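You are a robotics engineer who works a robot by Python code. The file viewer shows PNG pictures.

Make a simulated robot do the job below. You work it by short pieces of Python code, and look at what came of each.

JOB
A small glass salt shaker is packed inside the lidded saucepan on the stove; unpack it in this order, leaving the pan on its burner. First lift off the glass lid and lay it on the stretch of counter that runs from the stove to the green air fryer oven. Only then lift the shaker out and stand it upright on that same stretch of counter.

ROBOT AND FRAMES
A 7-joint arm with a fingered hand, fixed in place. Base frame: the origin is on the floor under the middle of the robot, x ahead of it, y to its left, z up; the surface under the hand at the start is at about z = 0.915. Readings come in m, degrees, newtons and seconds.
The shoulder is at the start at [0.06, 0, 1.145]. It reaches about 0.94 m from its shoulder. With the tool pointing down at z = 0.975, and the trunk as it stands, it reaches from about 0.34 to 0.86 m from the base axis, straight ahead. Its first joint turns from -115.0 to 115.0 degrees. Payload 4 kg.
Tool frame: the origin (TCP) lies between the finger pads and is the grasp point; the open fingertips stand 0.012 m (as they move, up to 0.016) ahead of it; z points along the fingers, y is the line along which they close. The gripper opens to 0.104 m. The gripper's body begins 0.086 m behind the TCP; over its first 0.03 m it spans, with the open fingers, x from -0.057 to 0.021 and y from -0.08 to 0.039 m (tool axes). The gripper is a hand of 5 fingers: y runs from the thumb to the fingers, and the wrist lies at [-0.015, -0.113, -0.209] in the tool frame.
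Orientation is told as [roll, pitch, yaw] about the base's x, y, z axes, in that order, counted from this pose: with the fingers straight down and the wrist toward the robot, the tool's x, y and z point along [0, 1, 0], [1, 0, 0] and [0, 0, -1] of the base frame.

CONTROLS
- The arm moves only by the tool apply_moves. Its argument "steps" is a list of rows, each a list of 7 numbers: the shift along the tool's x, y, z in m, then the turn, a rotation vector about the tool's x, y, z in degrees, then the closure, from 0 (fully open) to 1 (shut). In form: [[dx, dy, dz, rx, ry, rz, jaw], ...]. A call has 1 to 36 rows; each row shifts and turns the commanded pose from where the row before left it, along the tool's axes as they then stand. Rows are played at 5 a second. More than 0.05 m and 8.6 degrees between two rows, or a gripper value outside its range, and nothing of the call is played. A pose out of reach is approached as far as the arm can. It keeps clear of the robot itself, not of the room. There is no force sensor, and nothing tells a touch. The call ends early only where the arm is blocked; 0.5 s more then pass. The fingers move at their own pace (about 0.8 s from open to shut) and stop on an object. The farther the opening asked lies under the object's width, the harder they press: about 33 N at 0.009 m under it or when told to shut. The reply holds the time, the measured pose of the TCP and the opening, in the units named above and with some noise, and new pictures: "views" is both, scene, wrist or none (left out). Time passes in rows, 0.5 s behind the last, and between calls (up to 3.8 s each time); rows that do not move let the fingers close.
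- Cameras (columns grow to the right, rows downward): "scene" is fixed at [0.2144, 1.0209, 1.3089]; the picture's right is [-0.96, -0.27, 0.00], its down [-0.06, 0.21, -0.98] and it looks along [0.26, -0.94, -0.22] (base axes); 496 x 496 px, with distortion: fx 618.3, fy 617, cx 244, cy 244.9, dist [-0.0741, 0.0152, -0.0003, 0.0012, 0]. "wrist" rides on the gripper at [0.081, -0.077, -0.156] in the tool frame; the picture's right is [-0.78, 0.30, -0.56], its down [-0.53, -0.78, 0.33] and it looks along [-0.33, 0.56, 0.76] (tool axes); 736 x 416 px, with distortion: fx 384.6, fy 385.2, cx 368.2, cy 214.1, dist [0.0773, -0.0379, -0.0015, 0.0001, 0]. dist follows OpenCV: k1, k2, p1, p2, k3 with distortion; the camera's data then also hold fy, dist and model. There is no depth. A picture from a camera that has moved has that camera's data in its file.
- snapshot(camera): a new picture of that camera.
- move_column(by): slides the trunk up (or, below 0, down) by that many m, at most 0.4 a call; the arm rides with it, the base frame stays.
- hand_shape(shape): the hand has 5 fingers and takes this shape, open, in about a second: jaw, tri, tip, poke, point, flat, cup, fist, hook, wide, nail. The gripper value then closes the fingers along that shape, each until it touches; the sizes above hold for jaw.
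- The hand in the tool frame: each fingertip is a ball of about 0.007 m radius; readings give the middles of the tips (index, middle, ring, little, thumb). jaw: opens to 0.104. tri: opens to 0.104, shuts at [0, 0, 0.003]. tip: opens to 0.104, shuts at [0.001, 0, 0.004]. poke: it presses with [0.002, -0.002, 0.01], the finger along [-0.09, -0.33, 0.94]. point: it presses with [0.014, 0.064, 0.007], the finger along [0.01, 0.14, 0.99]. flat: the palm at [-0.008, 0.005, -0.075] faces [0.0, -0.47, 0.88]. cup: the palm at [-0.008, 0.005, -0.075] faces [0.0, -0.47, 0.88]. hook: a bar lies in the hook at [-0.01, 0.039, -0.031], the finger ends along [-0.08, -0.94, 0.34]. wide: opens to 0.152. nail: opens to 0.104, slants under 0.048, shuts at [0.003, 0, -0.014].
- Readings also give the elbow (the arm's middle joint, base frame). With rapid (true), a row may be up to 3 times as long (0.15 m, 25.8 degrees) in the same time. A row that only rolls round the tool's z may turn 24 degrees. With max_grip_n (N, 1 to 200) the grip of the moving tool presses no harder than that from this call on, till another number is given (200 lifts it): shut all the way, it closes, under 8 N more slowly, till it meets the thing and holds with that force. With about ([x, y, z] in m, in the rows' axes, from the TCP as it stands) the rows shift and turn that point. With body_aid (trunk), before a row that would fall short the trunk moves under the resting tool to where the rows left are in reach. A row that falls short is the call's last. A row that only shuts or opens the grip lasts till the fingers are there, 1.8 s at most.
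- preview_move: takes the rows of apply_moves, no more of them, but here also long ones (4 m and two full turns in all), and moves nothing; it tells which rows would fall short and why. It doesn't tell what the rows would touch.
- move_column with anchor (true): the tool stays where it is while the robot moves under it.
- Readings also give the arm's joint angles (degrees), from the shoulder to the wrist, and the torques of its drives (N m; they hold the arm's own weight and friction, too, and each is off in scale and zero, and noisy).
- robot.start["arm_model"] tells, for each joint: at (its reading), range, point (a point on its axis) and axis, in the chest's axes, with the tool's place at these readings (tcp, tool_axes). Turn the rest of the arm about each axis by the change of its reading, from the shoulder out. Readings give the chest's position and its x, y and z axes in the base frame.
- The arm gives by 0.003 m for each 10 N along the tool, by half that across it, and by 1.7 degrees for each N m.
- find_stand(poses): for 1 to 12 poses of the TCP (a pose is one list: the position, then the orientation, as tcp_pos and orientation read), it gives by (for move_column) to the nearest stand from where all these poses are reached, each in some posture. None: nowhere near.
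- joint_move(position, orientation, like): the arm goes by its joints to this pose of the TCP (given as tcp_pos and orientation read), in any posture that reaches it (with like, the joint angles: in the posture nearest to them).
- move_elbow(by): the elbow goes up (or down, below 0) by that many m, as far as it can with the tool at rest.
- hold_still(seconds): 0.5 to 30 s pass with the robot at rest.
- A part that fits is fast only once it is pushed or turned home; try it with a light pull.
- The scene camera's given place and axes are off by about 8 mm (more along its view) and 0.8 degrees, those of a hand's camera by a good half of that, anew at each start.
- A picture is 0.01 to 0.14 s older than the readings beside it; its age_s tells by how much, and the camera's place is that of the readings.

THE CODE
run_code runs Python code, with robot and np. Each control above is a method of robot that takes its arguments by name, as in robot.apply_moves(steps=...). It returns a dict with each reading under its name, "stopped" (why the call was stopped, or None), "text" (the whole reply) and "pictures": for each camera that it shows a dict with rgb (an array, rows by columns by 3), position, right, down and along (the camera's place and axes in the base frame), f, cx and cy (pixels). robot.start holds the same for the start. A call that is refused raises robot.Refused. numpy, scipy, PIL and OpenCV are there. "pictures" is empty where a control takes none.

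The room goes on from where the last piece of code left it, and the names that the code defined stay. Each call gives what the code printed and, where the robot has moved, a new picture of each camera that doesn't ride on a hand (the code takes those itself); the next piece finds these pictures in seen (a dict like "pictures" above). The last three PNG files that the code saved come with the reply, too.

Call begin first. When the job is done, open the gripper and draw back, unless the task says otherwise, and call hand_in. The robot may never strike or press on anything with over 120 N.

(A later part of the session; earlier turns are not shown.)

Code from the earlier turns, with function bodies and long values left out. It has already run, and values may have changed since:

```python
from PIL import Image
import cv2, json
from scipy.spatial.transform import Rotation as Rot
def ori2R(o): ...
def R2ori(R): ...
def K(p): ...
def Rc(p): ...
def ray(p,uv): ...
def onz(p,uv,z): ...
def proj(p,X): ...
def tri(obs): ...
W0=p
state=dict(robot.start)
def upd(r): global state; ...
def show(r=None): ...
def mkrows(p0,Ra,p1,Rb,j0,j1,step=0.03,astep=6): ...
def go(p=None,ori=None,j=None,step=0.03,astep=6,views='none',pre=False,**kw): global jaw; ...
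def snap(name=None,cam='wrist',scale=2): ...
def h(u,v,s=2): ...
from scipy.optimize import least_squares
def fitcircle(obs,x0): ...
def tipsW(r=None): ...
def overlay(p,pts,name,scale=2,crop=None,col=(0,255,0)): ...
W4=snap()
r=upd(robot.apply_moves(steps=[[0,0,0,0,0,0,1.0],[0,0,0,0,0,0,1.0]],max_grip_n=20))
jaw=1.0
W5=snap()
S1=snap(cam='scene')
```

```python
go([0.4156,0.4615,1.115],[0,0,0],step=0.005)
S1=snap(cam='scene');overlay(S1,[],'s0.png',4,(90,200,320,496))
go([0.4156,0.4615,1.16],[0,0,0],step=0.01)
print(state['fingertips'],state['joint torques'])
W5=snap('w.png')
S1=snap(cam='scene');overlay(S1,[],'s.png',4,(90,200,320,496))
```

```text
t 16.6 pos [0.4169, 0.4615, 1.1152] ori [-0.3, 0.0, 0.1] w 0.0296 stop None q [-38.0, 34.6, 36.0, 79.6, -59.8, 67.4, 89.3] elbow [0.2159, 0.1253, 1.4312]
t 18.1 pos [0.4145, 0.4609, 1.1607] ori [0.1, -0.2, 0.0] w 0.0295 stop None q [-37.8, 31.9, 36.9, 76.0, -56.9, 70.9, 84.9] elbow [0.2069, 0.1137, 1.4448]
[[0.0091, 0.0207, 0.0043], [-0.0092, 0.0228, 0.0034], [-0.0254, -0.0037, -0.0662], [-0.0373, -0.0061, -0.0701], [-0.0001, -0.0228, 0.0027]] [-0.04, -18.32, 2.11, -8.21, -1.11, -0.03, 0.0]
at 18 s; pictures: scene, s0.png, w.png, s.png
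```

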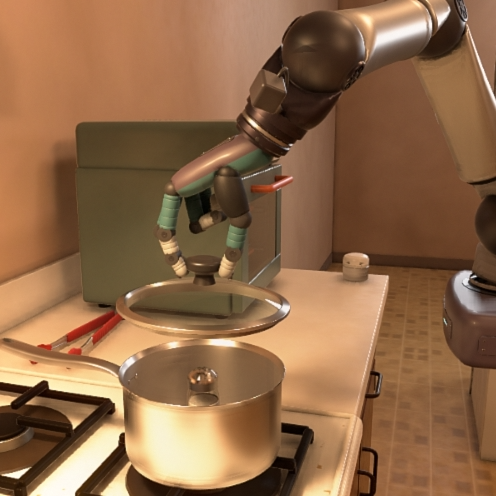

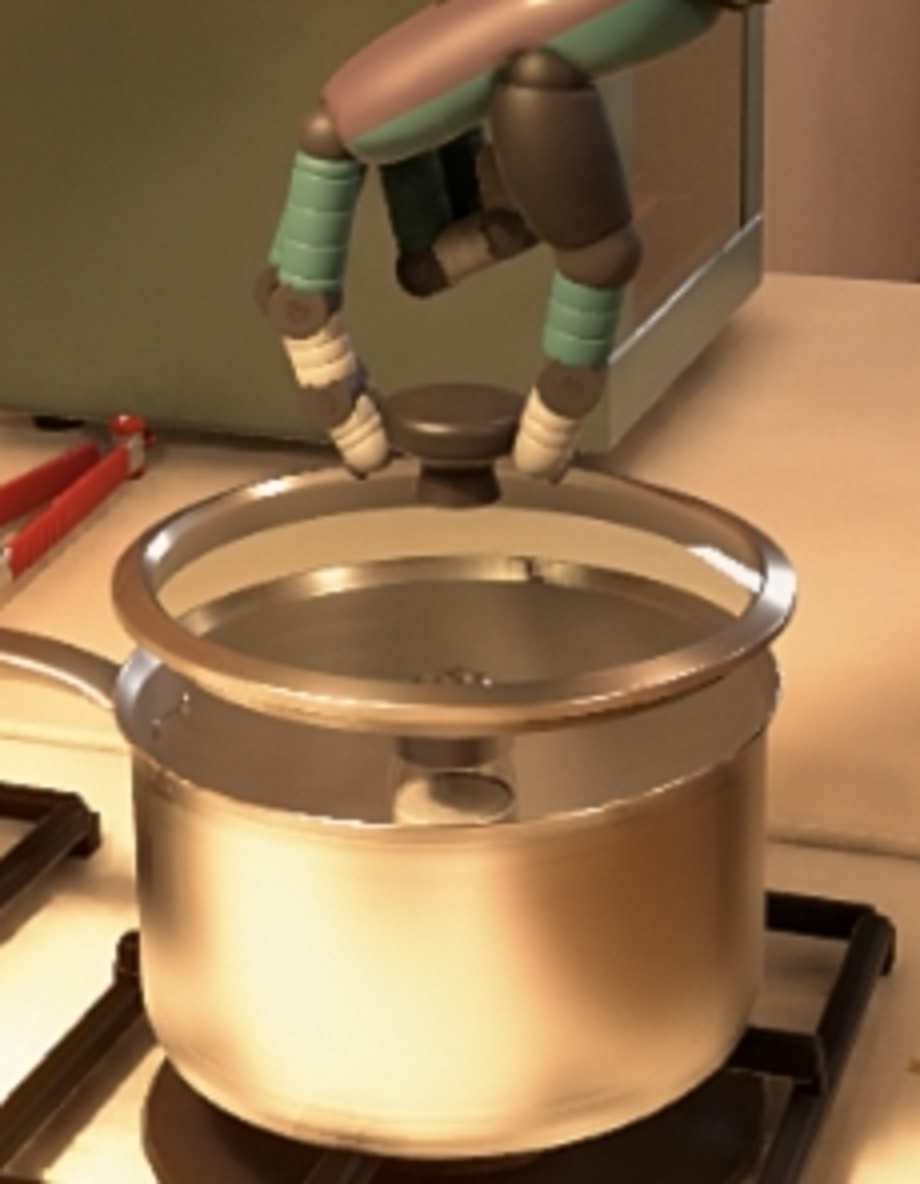

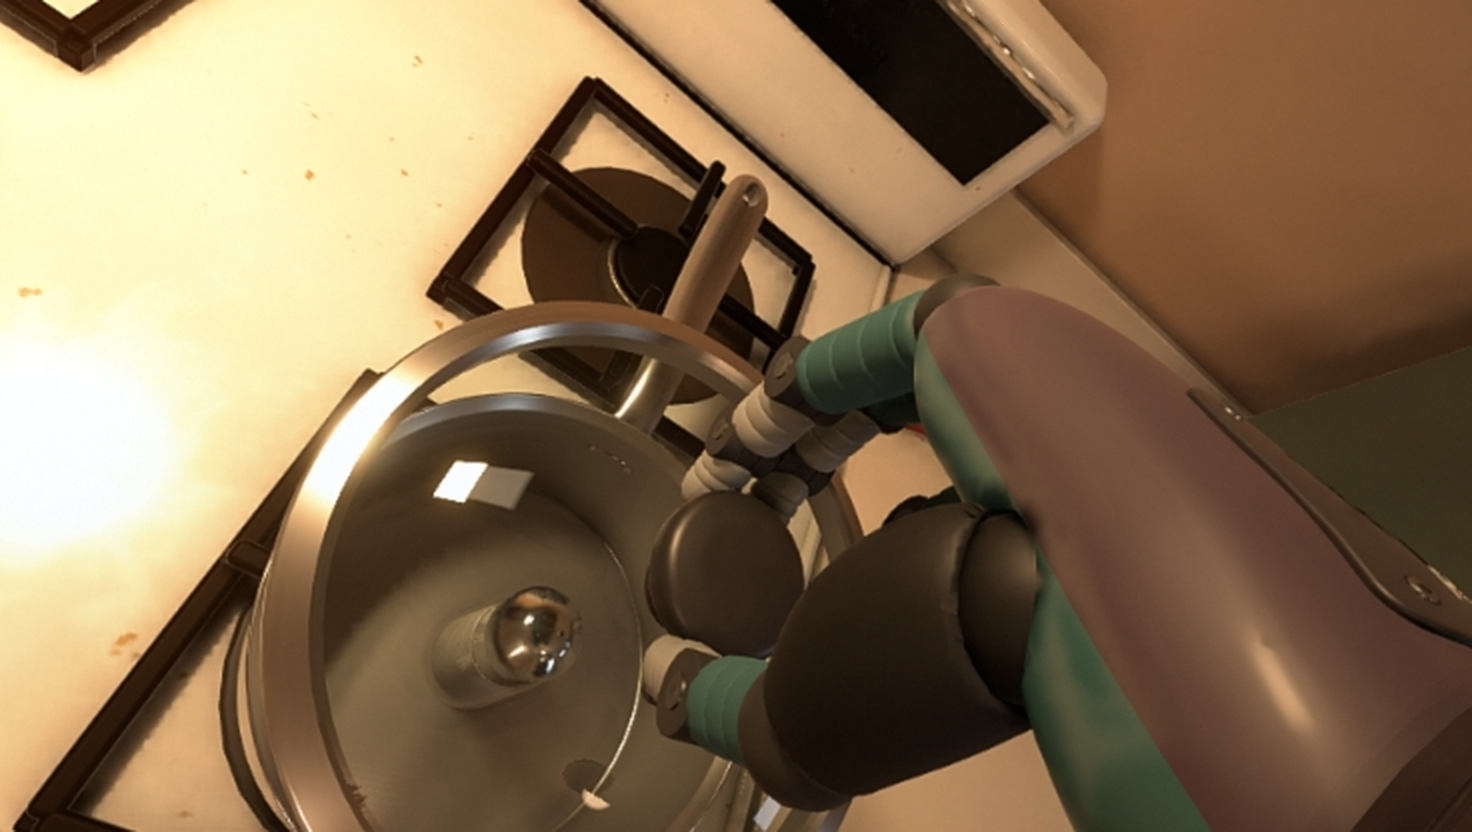

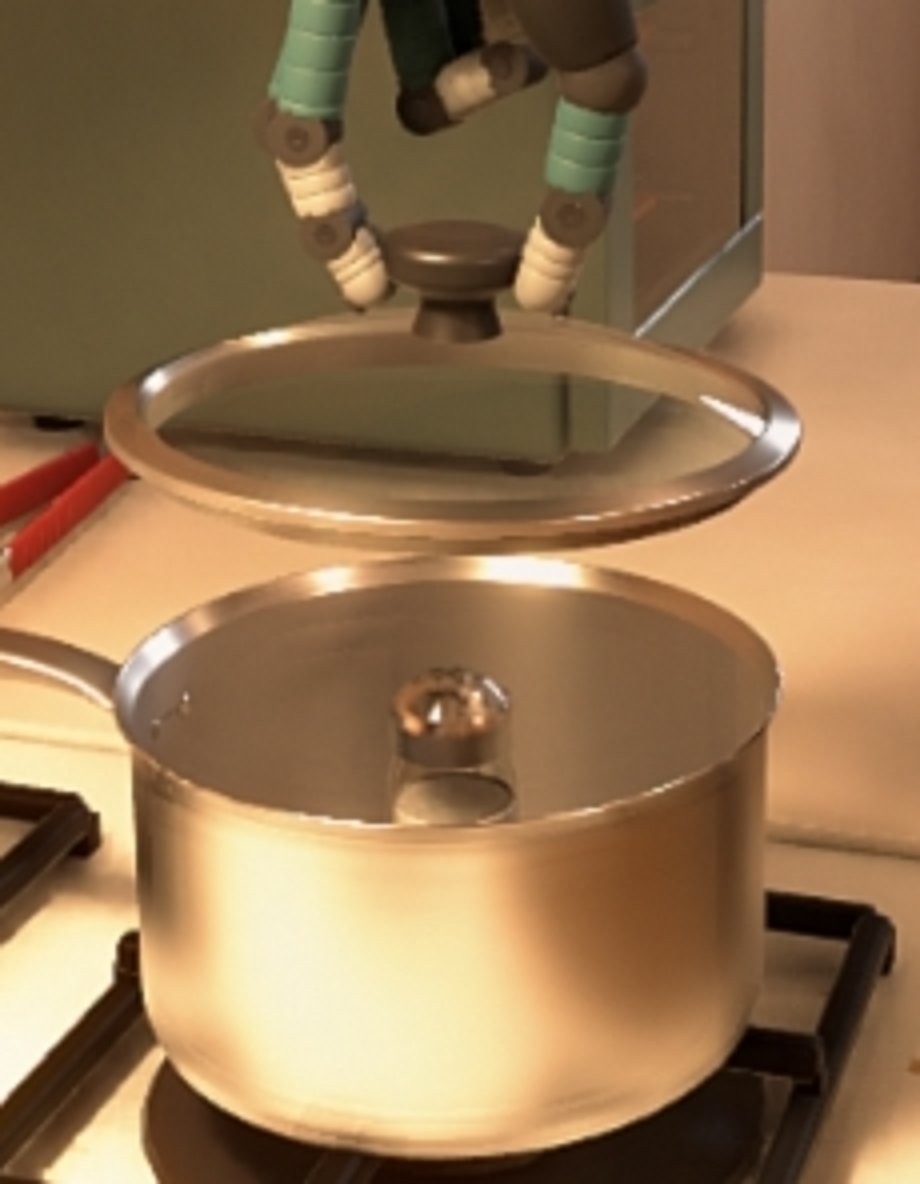

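```python
go([0.54,0.125,1.16],[0,0,0],step=0.018)
W6=snap()
go([0.54,0.125,1.01],[0,0,0],step=0.015)
print(state['fingertips'],state['joint torques'])
W7=snap('w.png')
S1=snap(cam='scene');overlay(S1,[],'s.png',4,(60,180,340,430))
```

```text
t 22.6 pos [0.5396, 0.124, 1.1612] ori [0.1, -0.2, 0.0] w 0.028 stop None q [14.5, 10.0, 34.8, 101.9, -27.8, 36.8, 35.6] elbow [0.1198, -0.0147, 1.489]
t 25.3 pos [0.5383, 0.1269, 1.011] ori [0.1, 0.0, 0.0] w 0.0274 stop None q [-4.7, 22.9, 14.4, 112.8, -61.3, 17.3, 71.4] elbow [0.1935, 0.0095, 1.4676]
[[0.0095, 0.019, 0.0025], [-0.0087, 0.0216, 0.0032], [-0.0254, -0.0037, -0.0662], [-0.0364, -0.0054, -0.0703], [0.0008, -0.021, 0.0018]] [-0.19, -14.49, -0.05, -6.6, -0.4, -0.45, 0.08]
at 25 s; pictures: scene, w.png, s.png
```

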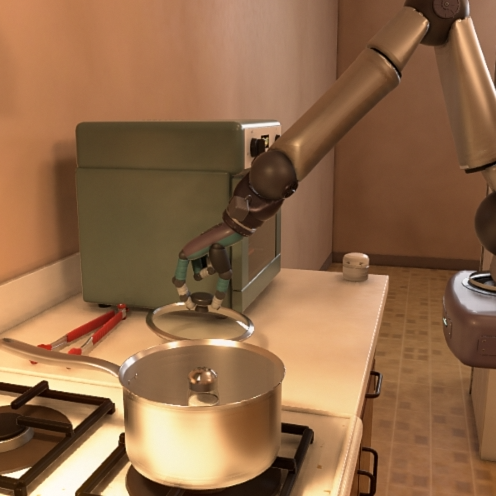

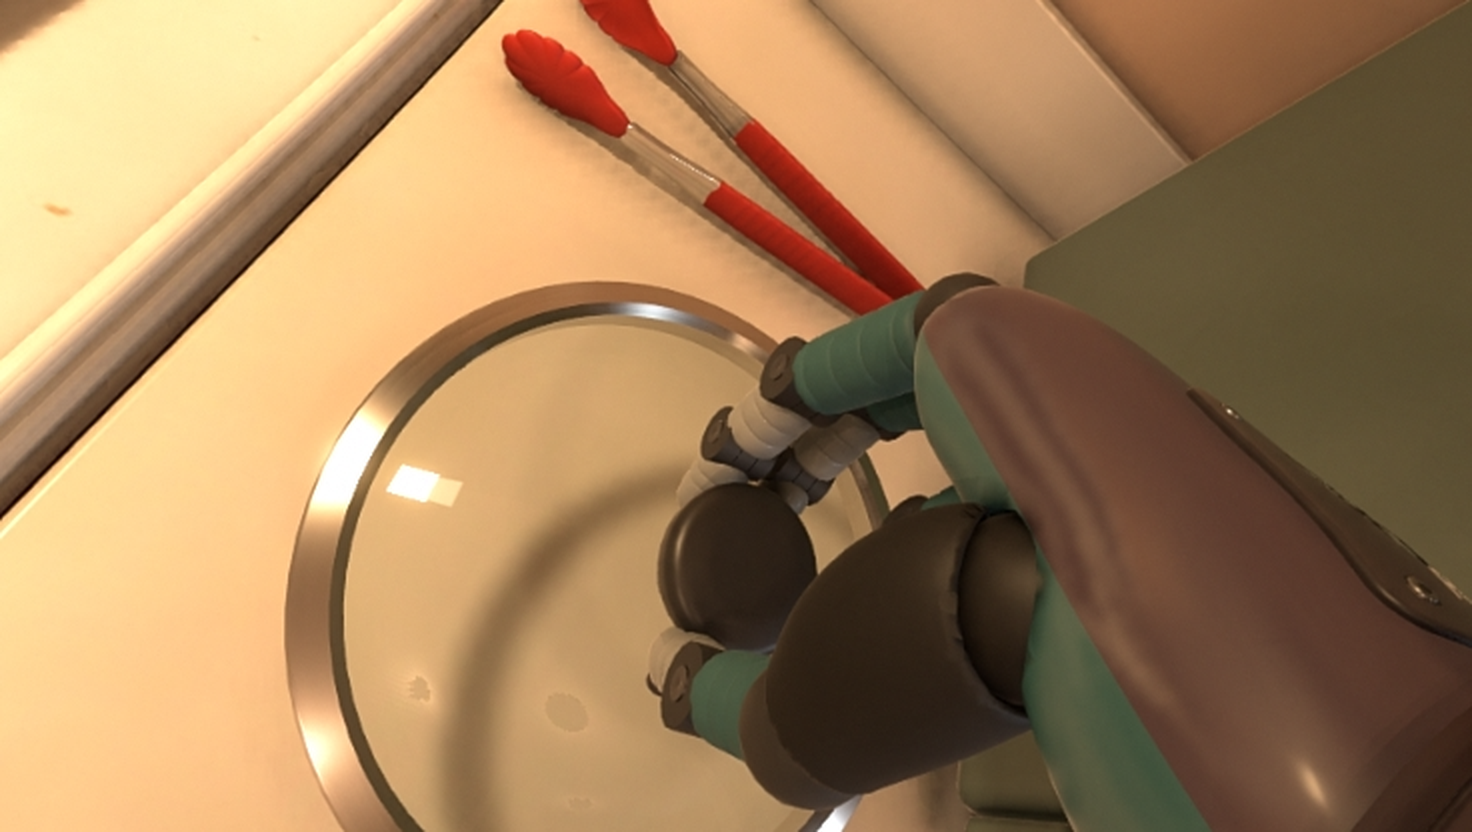

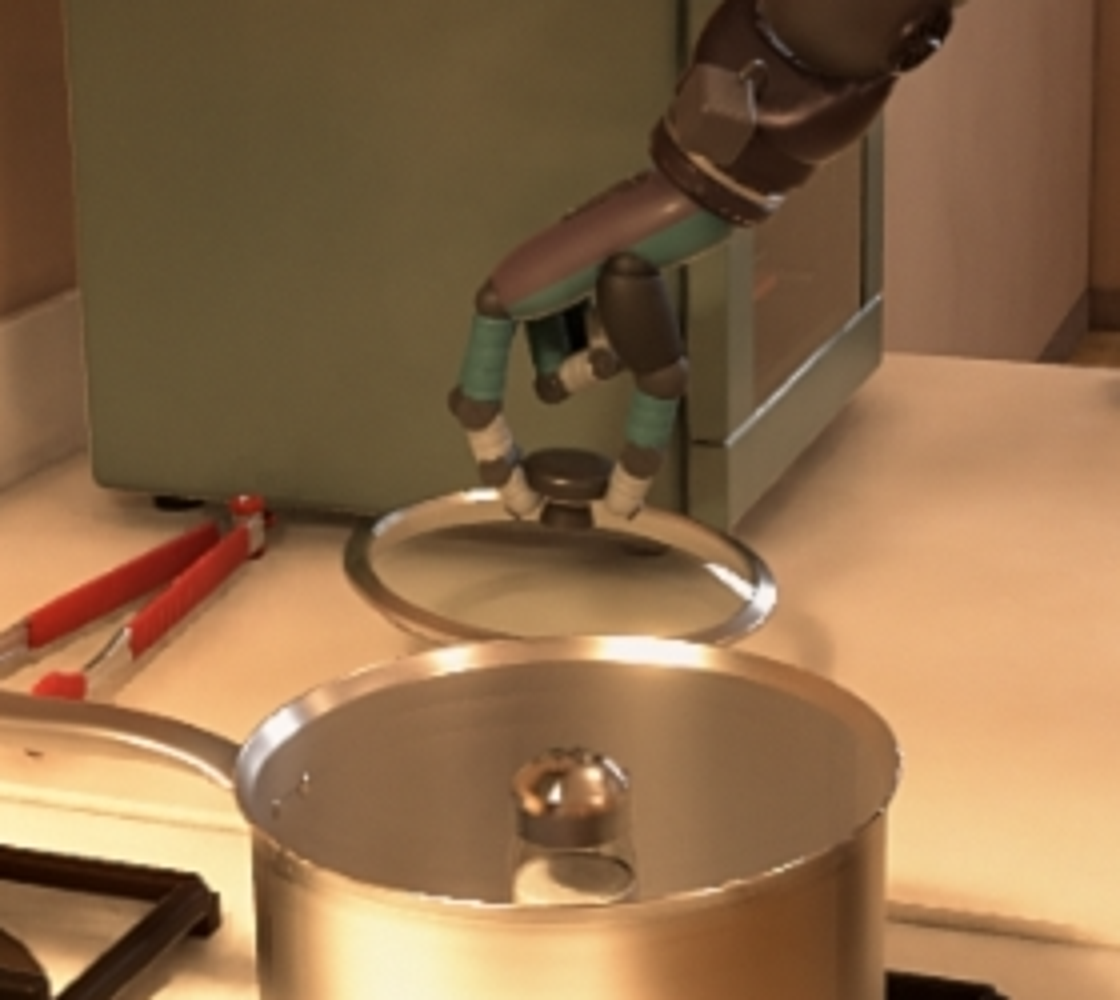

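```python
def circ(c,a,b,r,n=720):
    R=Rot.from_euler('xy',[a,b],degrees=True).as_matrix();t=np.linspace(0,2*np.pi,n,endpoint=False)
    return np.array(c)+(np.c_[np.cos(t),np.sin(t),0*t]*r)@R.T
def dist_curve(P,pts):
    out=[]
    for q in pts:
        d=P-np.array(q);i=np.argmin((d**2).sum(1));t=P[(i+1)%len(P)]-P[i-1];t/=np.linalg.norm(t)
        out.append(d[i,0]*t[1]-d[i,1]*t[0])
    return out
wp=[h(*a) for a in [(600,281),(720,305),(500,299),(400,360),(320,478),(286,620),(300,745),(342,828),(888,510),(852,803)]]
sp=[(60+(u+.5)/4-.5,180+(v+.5)/4-.5+5.5) for u,v in [(344,560),(776,595),(470,489),(380,519),(700,524),(750,556),(375,608),(745,634)]]
sp=[(u-1.5,v-11) for u,v in sp]
def res(x):
    C=circ(x[:3],x[3],x[4],0.0895)
    return dist_curve(proj(W7,C),wp)+[.5*a for a in dist_curve(proj(S1,C),sp)]
r=least_squares(res,[.54,.127,.97,0,0],x_scale=[.01,.01,.01,5,5]);print(r.x,np.round(r.fun,1))
# ref: right after lift
wp0=[h(*a) for a in [(560,300),(700,333),(440,335),(340,425),(275,545),(260,660),(280,780),(860,535),(845,810)]]
def res0(x): return dist_curve(proj(W5,circ(x[:3],x[3],x[4],0.0895)),wp0)
r0=least_squares(res0,[.415,.461,1.12,0,0],x_scale=[.01,.01,.01,5,5]);print(r0.x,np.round(r0.fun,1))
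print(tri([(W7,h(627,128)),(W0,(277.5,141))]),tri([(W7,h(713,193)),(W0,(306,158))]))
overlay(W7,circ(r.x[:3],r.x[3],r.x[4],.0895,60),'w.png')
```

```text
[ 0.542   0.1279  0.9766  1.0203 -7.9387] [-0.6  0.4 -0.   0.8 -0.9 -0.2  1.1 -0.5  0.1 -0.5 -0.8 -0.2  0.8 -0.9
  0.9  0.3  0.4 -0.7]
[ 0.4125  0.4652  1.1254  3.5407 -2.1612] [ 0.6 -0.2  0.1 -1.2  1.   0.3 -0.4 -0.1  0.1]
(array([0.7231, 0.203 , 0.9377]), [0.0015, 0.0015]) (array([0.7288, 0.1579, 0.9356]), [0.0008, 0.0008])
at 25 s; pictures: w.png
```

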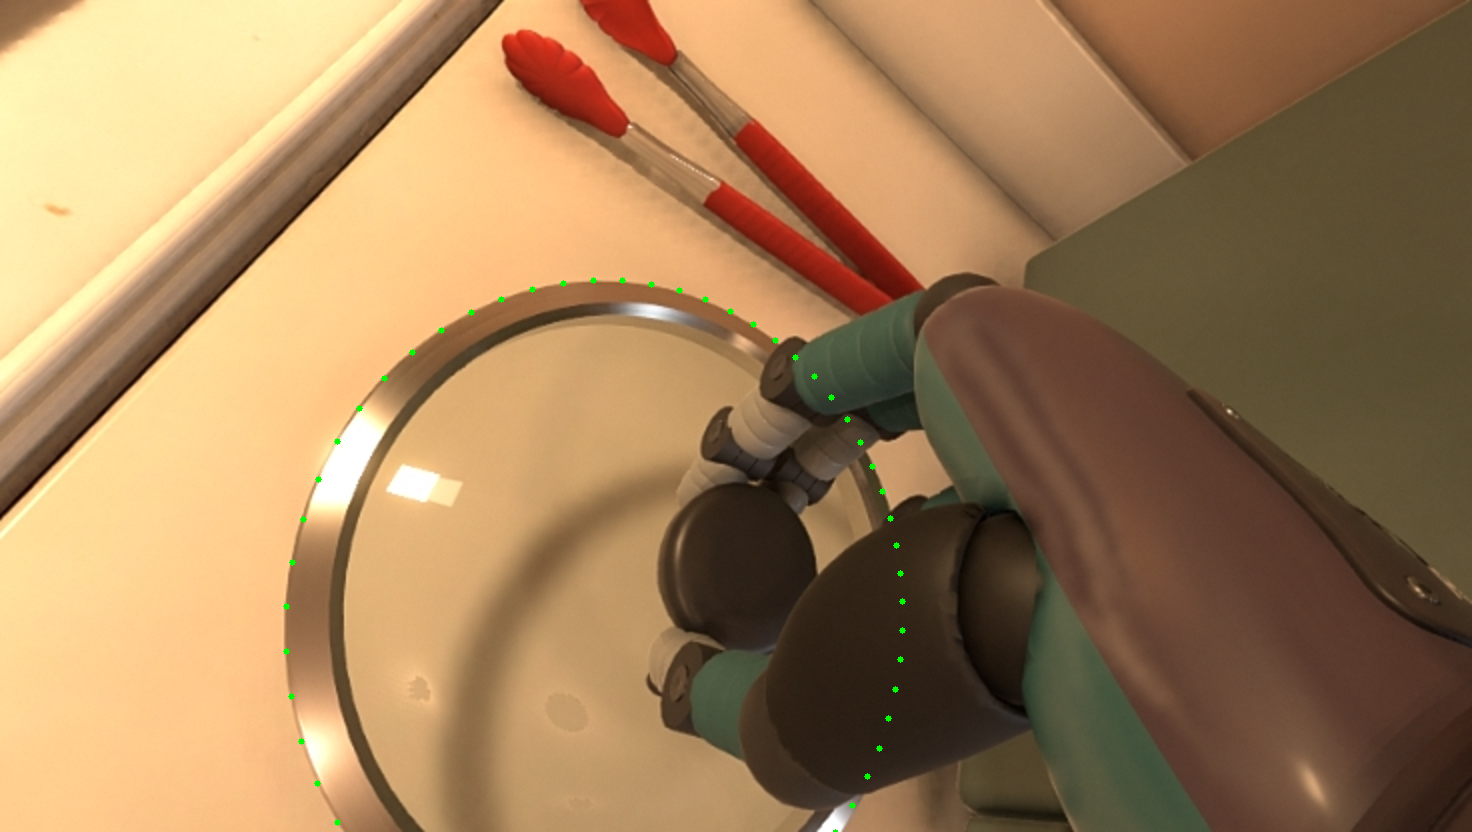

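```python
go([0.545,0.125,0.985],[0,6,0],step=0.006,astep=1.5)
print(state['fingertips'],state['joint torques'])
Wa=snap('w0.png')
go([0.545,0.125,0.970],[0,6,0],step=0.004)
print(state['fingertips'],state['joint torques'])
Wb=snap('w.png')
S1=snap(cam='scene');overlay(S1,[],'s.png',6,(120,230,290,400))
```

```text
t 26.8 pos [0.5449, 0.1244, 0.9833] ori [-0.3, 6.1, 0.1] w 0.0269 stop None q [2.8, 29.4, 22.6, 107.8, -54.4, 22.5, 61.3] elbow [0.2325, -0.0081, 1.4509]
[[0.0095, 0.019, 0.0025], [-0.009, 0.0202, 0.0027], [-0.0254, -0.0037, -0.0662], [-0.0364, -0.0054, -0.0703], [0.0004, -0.0208, 0.0032]] [0.75, -16.14, 1.58, -6.61, -0.24, -0.42, -0.02]
t 27.9 pos [0.5463, 0.1251, 0.971] ori [-0.3, 6.1, 0.1] w 0.0269 stop None q [0.4, 31.0, 19.7, 108.0, -57.2, 20.5, 64.5] elbow [0.2393, 0.001, 1.4472]
[[0.0095, 0.019, 0.0025], [-0.009, 0.0202, 0.0027], [-0.0254, -0.0037, -0.0662], [-0.0364, -0.0054, -0.0703], [0.0004, -0.0208, 0.0032]] [0.04, -16.5, 0.87, -6.02, -0.37, -0.47, 0.06]
at 28 s; pictures: scene, w0.png, w.png, s.png
```

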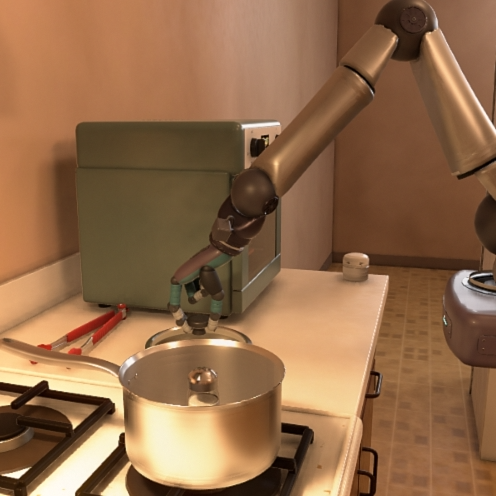

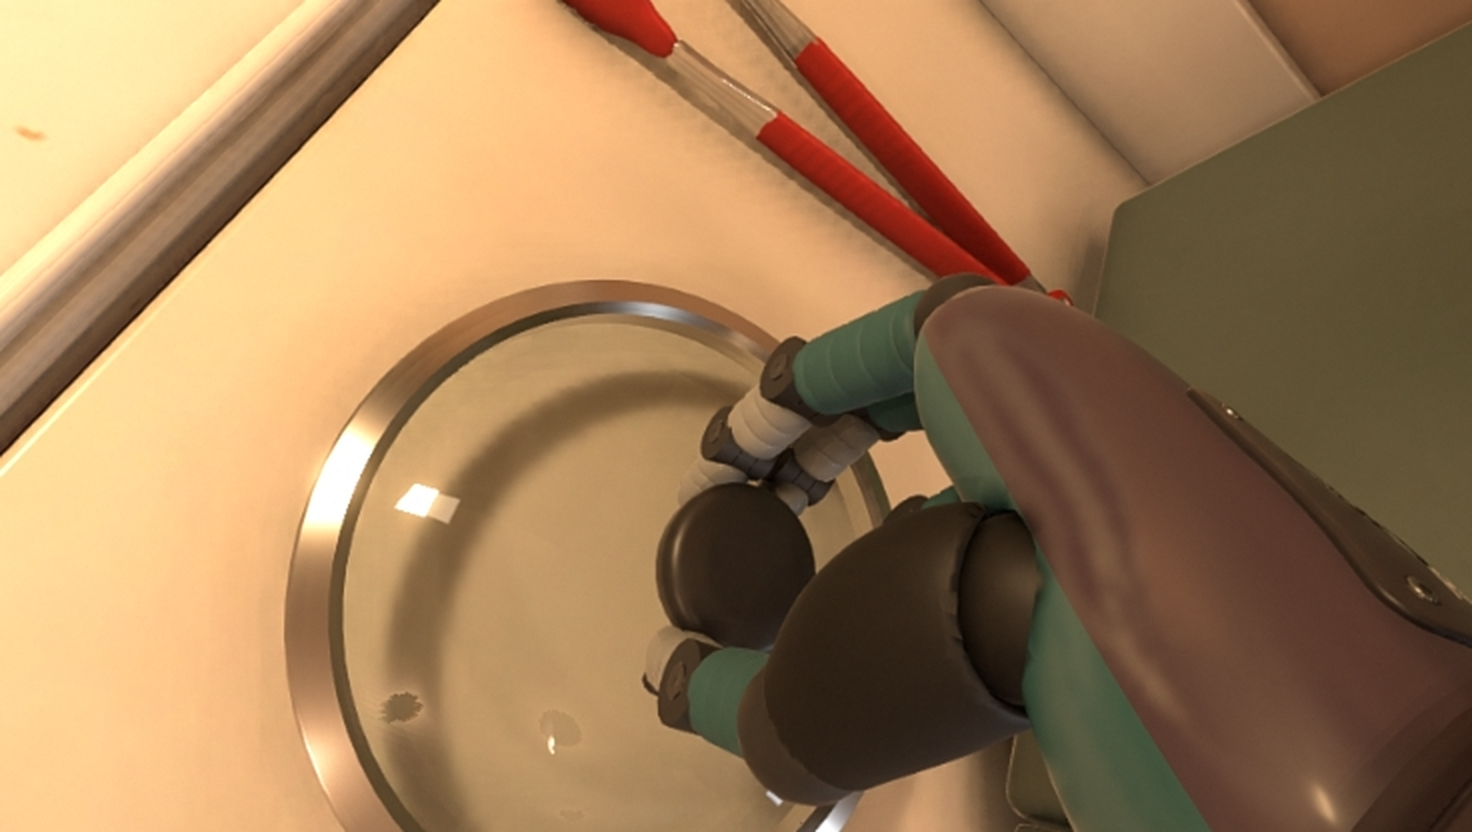

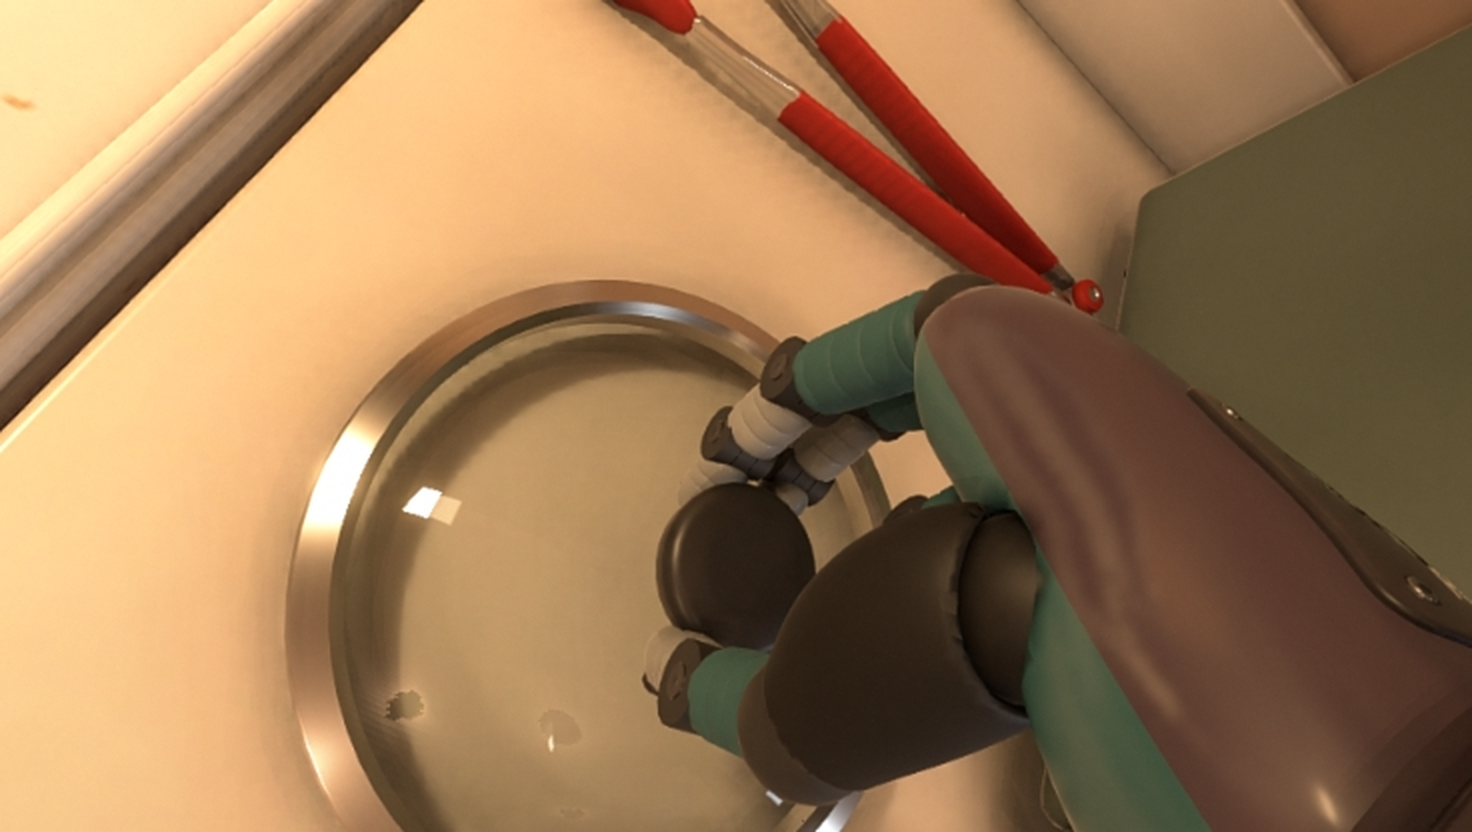

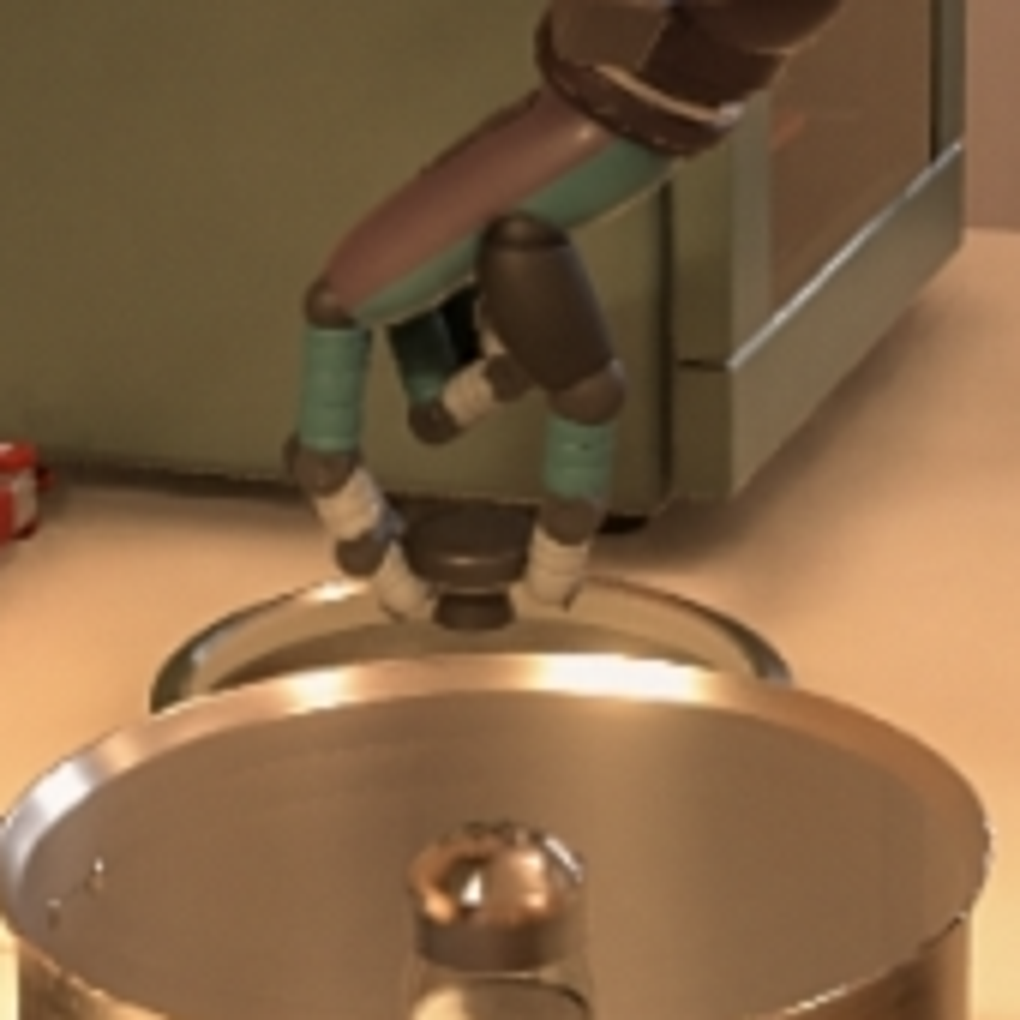

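```python
def down(d):
    R=ori2R(state['orientation']);v=R.T@np.array([0,0,-d/2])
    r=upd(robot.apply_moves(steps=[[*map(float,v),0,0,0,jaw]]*2));return r
ims=[]
for i in range(4):
    down(0.003);p=snap();ims.append(p['rgb'][130:416,120:470])
    print(state['tcp_pos'],state['orientation'],state['grip_width'],state['joint torques'],state['fingertips'][0],state['fingertips'][4])
Image.fromarray(np.vstack([np.hstack(ims[:2]),np.hstack(ims[2:])])).resize((1400,1144),Image.BICUBIC).save('w.png')
```

```text
[0.5465, 0.1264, 0.9674] [-0.2, 6.1, 0.1] 0.0268 [-0.09, -16.46, 0.85, -6.1, -0.39, -0.47, 0.06] [0.0094, 0.0189, 0.0028] [0.0004, -0.0203, 0.0036]
[0.5459, 0.127, 0.965] [-0.2, 6.1, 0.1] 0.0268 [0.16, -16.55, 0.63, -6.07, -0.41, -0.44, 0.09] [0.0094, 0.0189, 0.0028] [0.0004, -0.0203, 0.0036]
[0.5453, 0.1251, 0.9622] [-0.1, 6.1, 0.0] 0.0265 [0.65, -15.8, 1.47, -5.78, -0.19, -0.2, -0.04] [0.0094, 0.0189, 0.0028] [0.0001, -0.0203, 0.0031]
[0.5478, 0.1242, 0.9621] [-0.1, 6.0, 0.0] 0.0265 [-0.52, -12.84, 0.76, -3.98, -0.18, -0.29, 0.02] [0.0094, 0.0185, 0.0033] [-0.0001, -0.0219, 0.0026]
at 31 s; pictures: scene, w.png
```

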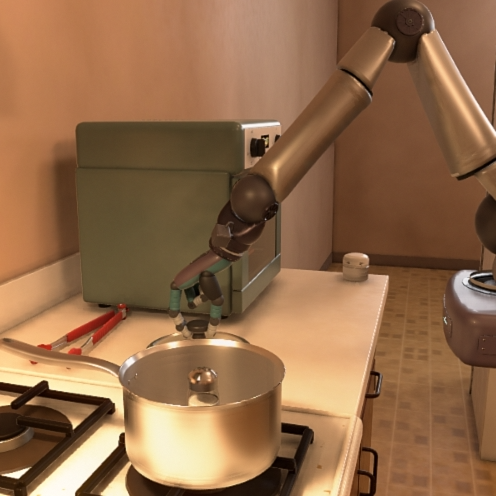

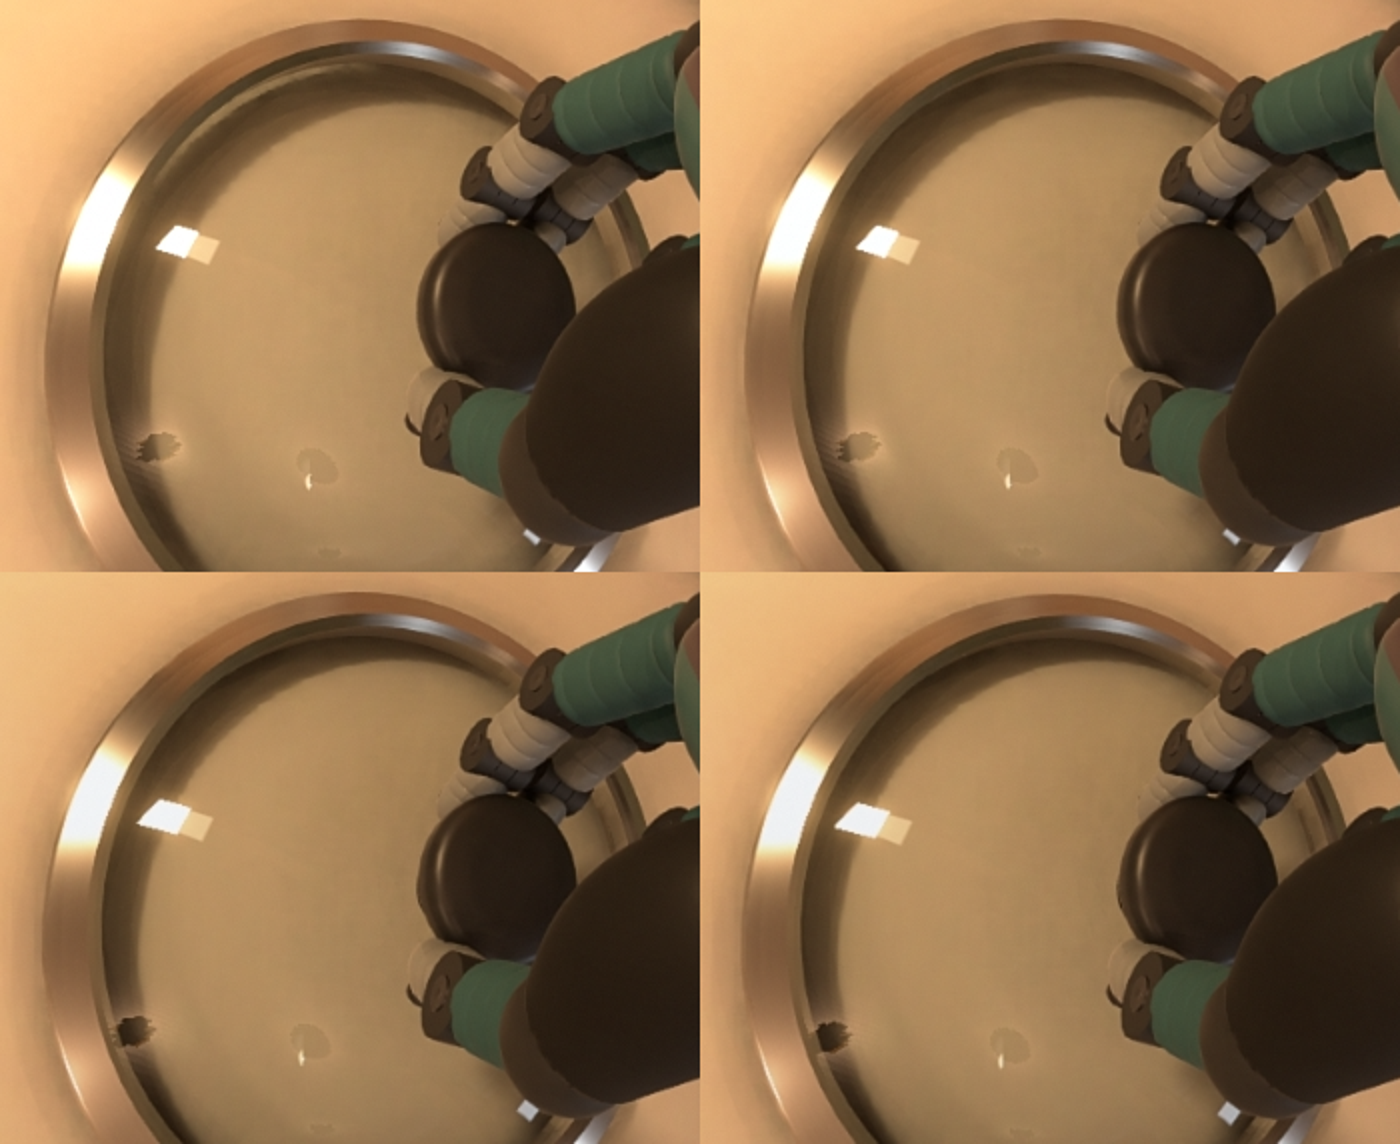

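```python
rows=[[0,0,0,0,0,0,j] for j in (0.8,0.72,0.66,0.6,0.55,0.5,0.42,0.35,0.35)]
upd(robot.apply_moves(steps=rows));jaw=0.35;show()
go([0.546,0.125,1.02],[0,6,0],step=0.012)
go([0.46,0.125,1.18],[0,0,0],step=0.025)
W8=snap('w.png')
```

```text
t 33.9 pos [0.5475, 0.1253, 0.9591] ori [0.2, 6.0, -0.4] w 0.0676 stop None q [-1.8, 32.2, 17.0, 108.2, -59.4, 18.6, 68.0] elbow [0.2474, 0.006, 1.444]
t 35.6 pos [0.5444, 0.1257, 1.0179] ori [0.1, 6.0, 0.1] w 0.067 stop None q [6.8, 25.8, 27.5, 106.7, -46.9, 26.5, 53.5] elbow [0.2121, -0.0184, 1.4613]
t 38.5 pos [0.4613, 0.1248, 1.1808] ori [-0.2, 0.1, 0.3] w 0.067 stop None q [17.0, -5.4, 35.4, 111.7, -13.4, 38.2, 26.9] elbow [0.0253, 0.0087, 1.493]
at 39 s; pictures: scene, w.png
```

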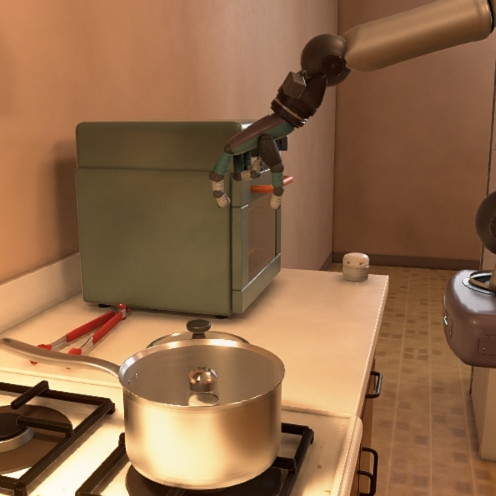

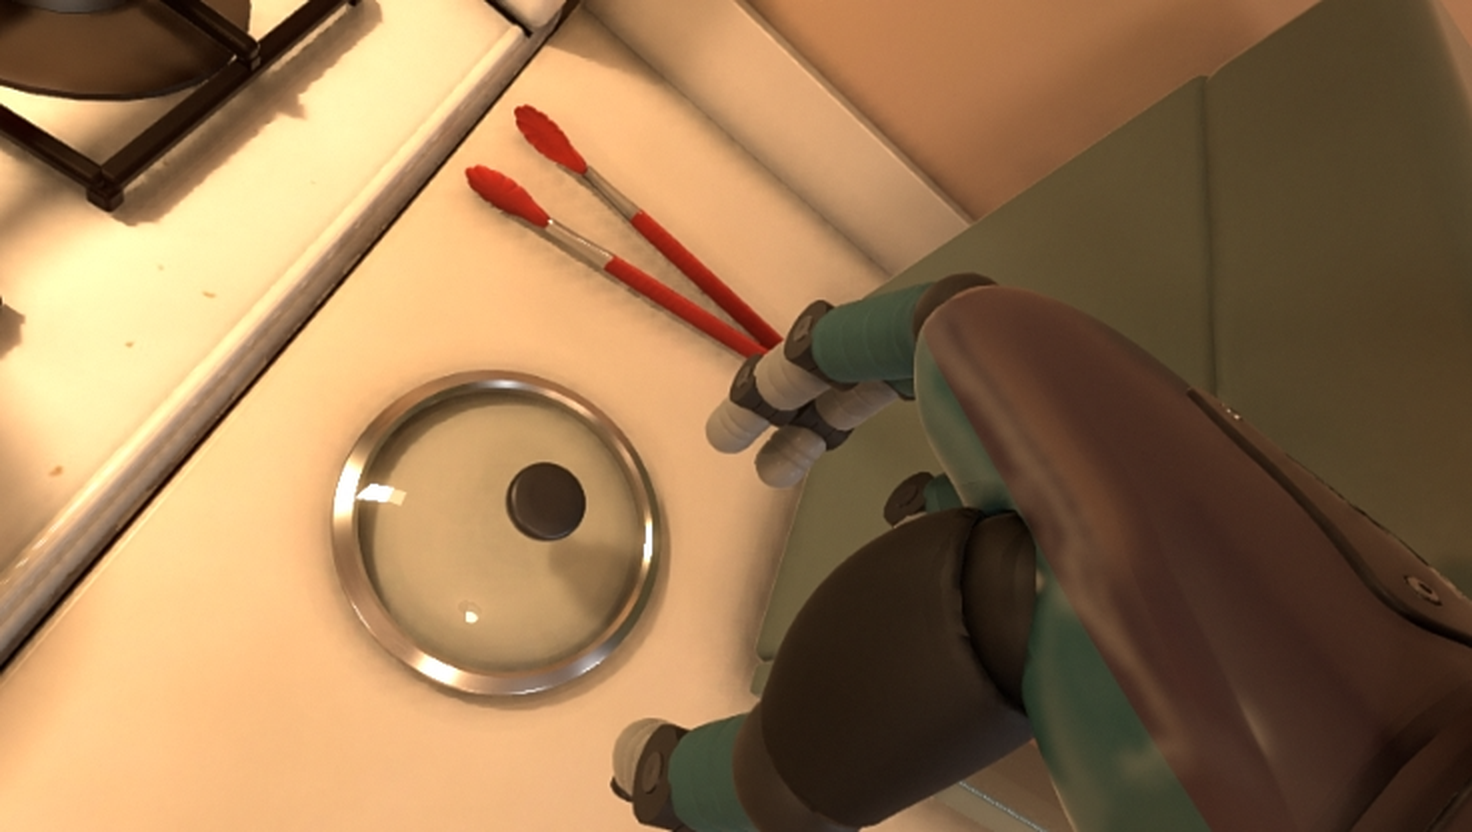

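```python
go([0.35,0.38,1.16],[0,0,0],step=0.03)
Wa=snap()
overlay(Wa,[],'wa.png',4,(40,100,330,340))
go([0.414,0.464,1.12],[0,0,0],step=0.02)
Wb=snap()
overlay(Wb,[],'wb.png',4,(170,176,460,416))
S1=snap(cam='scene');overlay(S1,tipsW(),'s.png',5,(100,250,310,496))
```

```text
t 41.3 pos [0.3516, 0.3813, 1.1621] ori [-0.1, 0.3, -0.2] w 0.067 stop None q [-16.2, 20.5, 59.8, 96.8, -57.1, 70.8, 92.4] elbow [0.1797, 0.0354, 1.4717]
t 43.0 pos [0.4141, 0.4616, 1.119] ori [0.1, -0.3, -0.1] w 0.067 stop None q [-29.5, 39.2, 51.6, 79.7, -69.3, 73.9, 93.0] elbow [0.252, 0.1088, 1.4193]
at 43 s; pictures: scene, wa.png, wb.png, s.png
```

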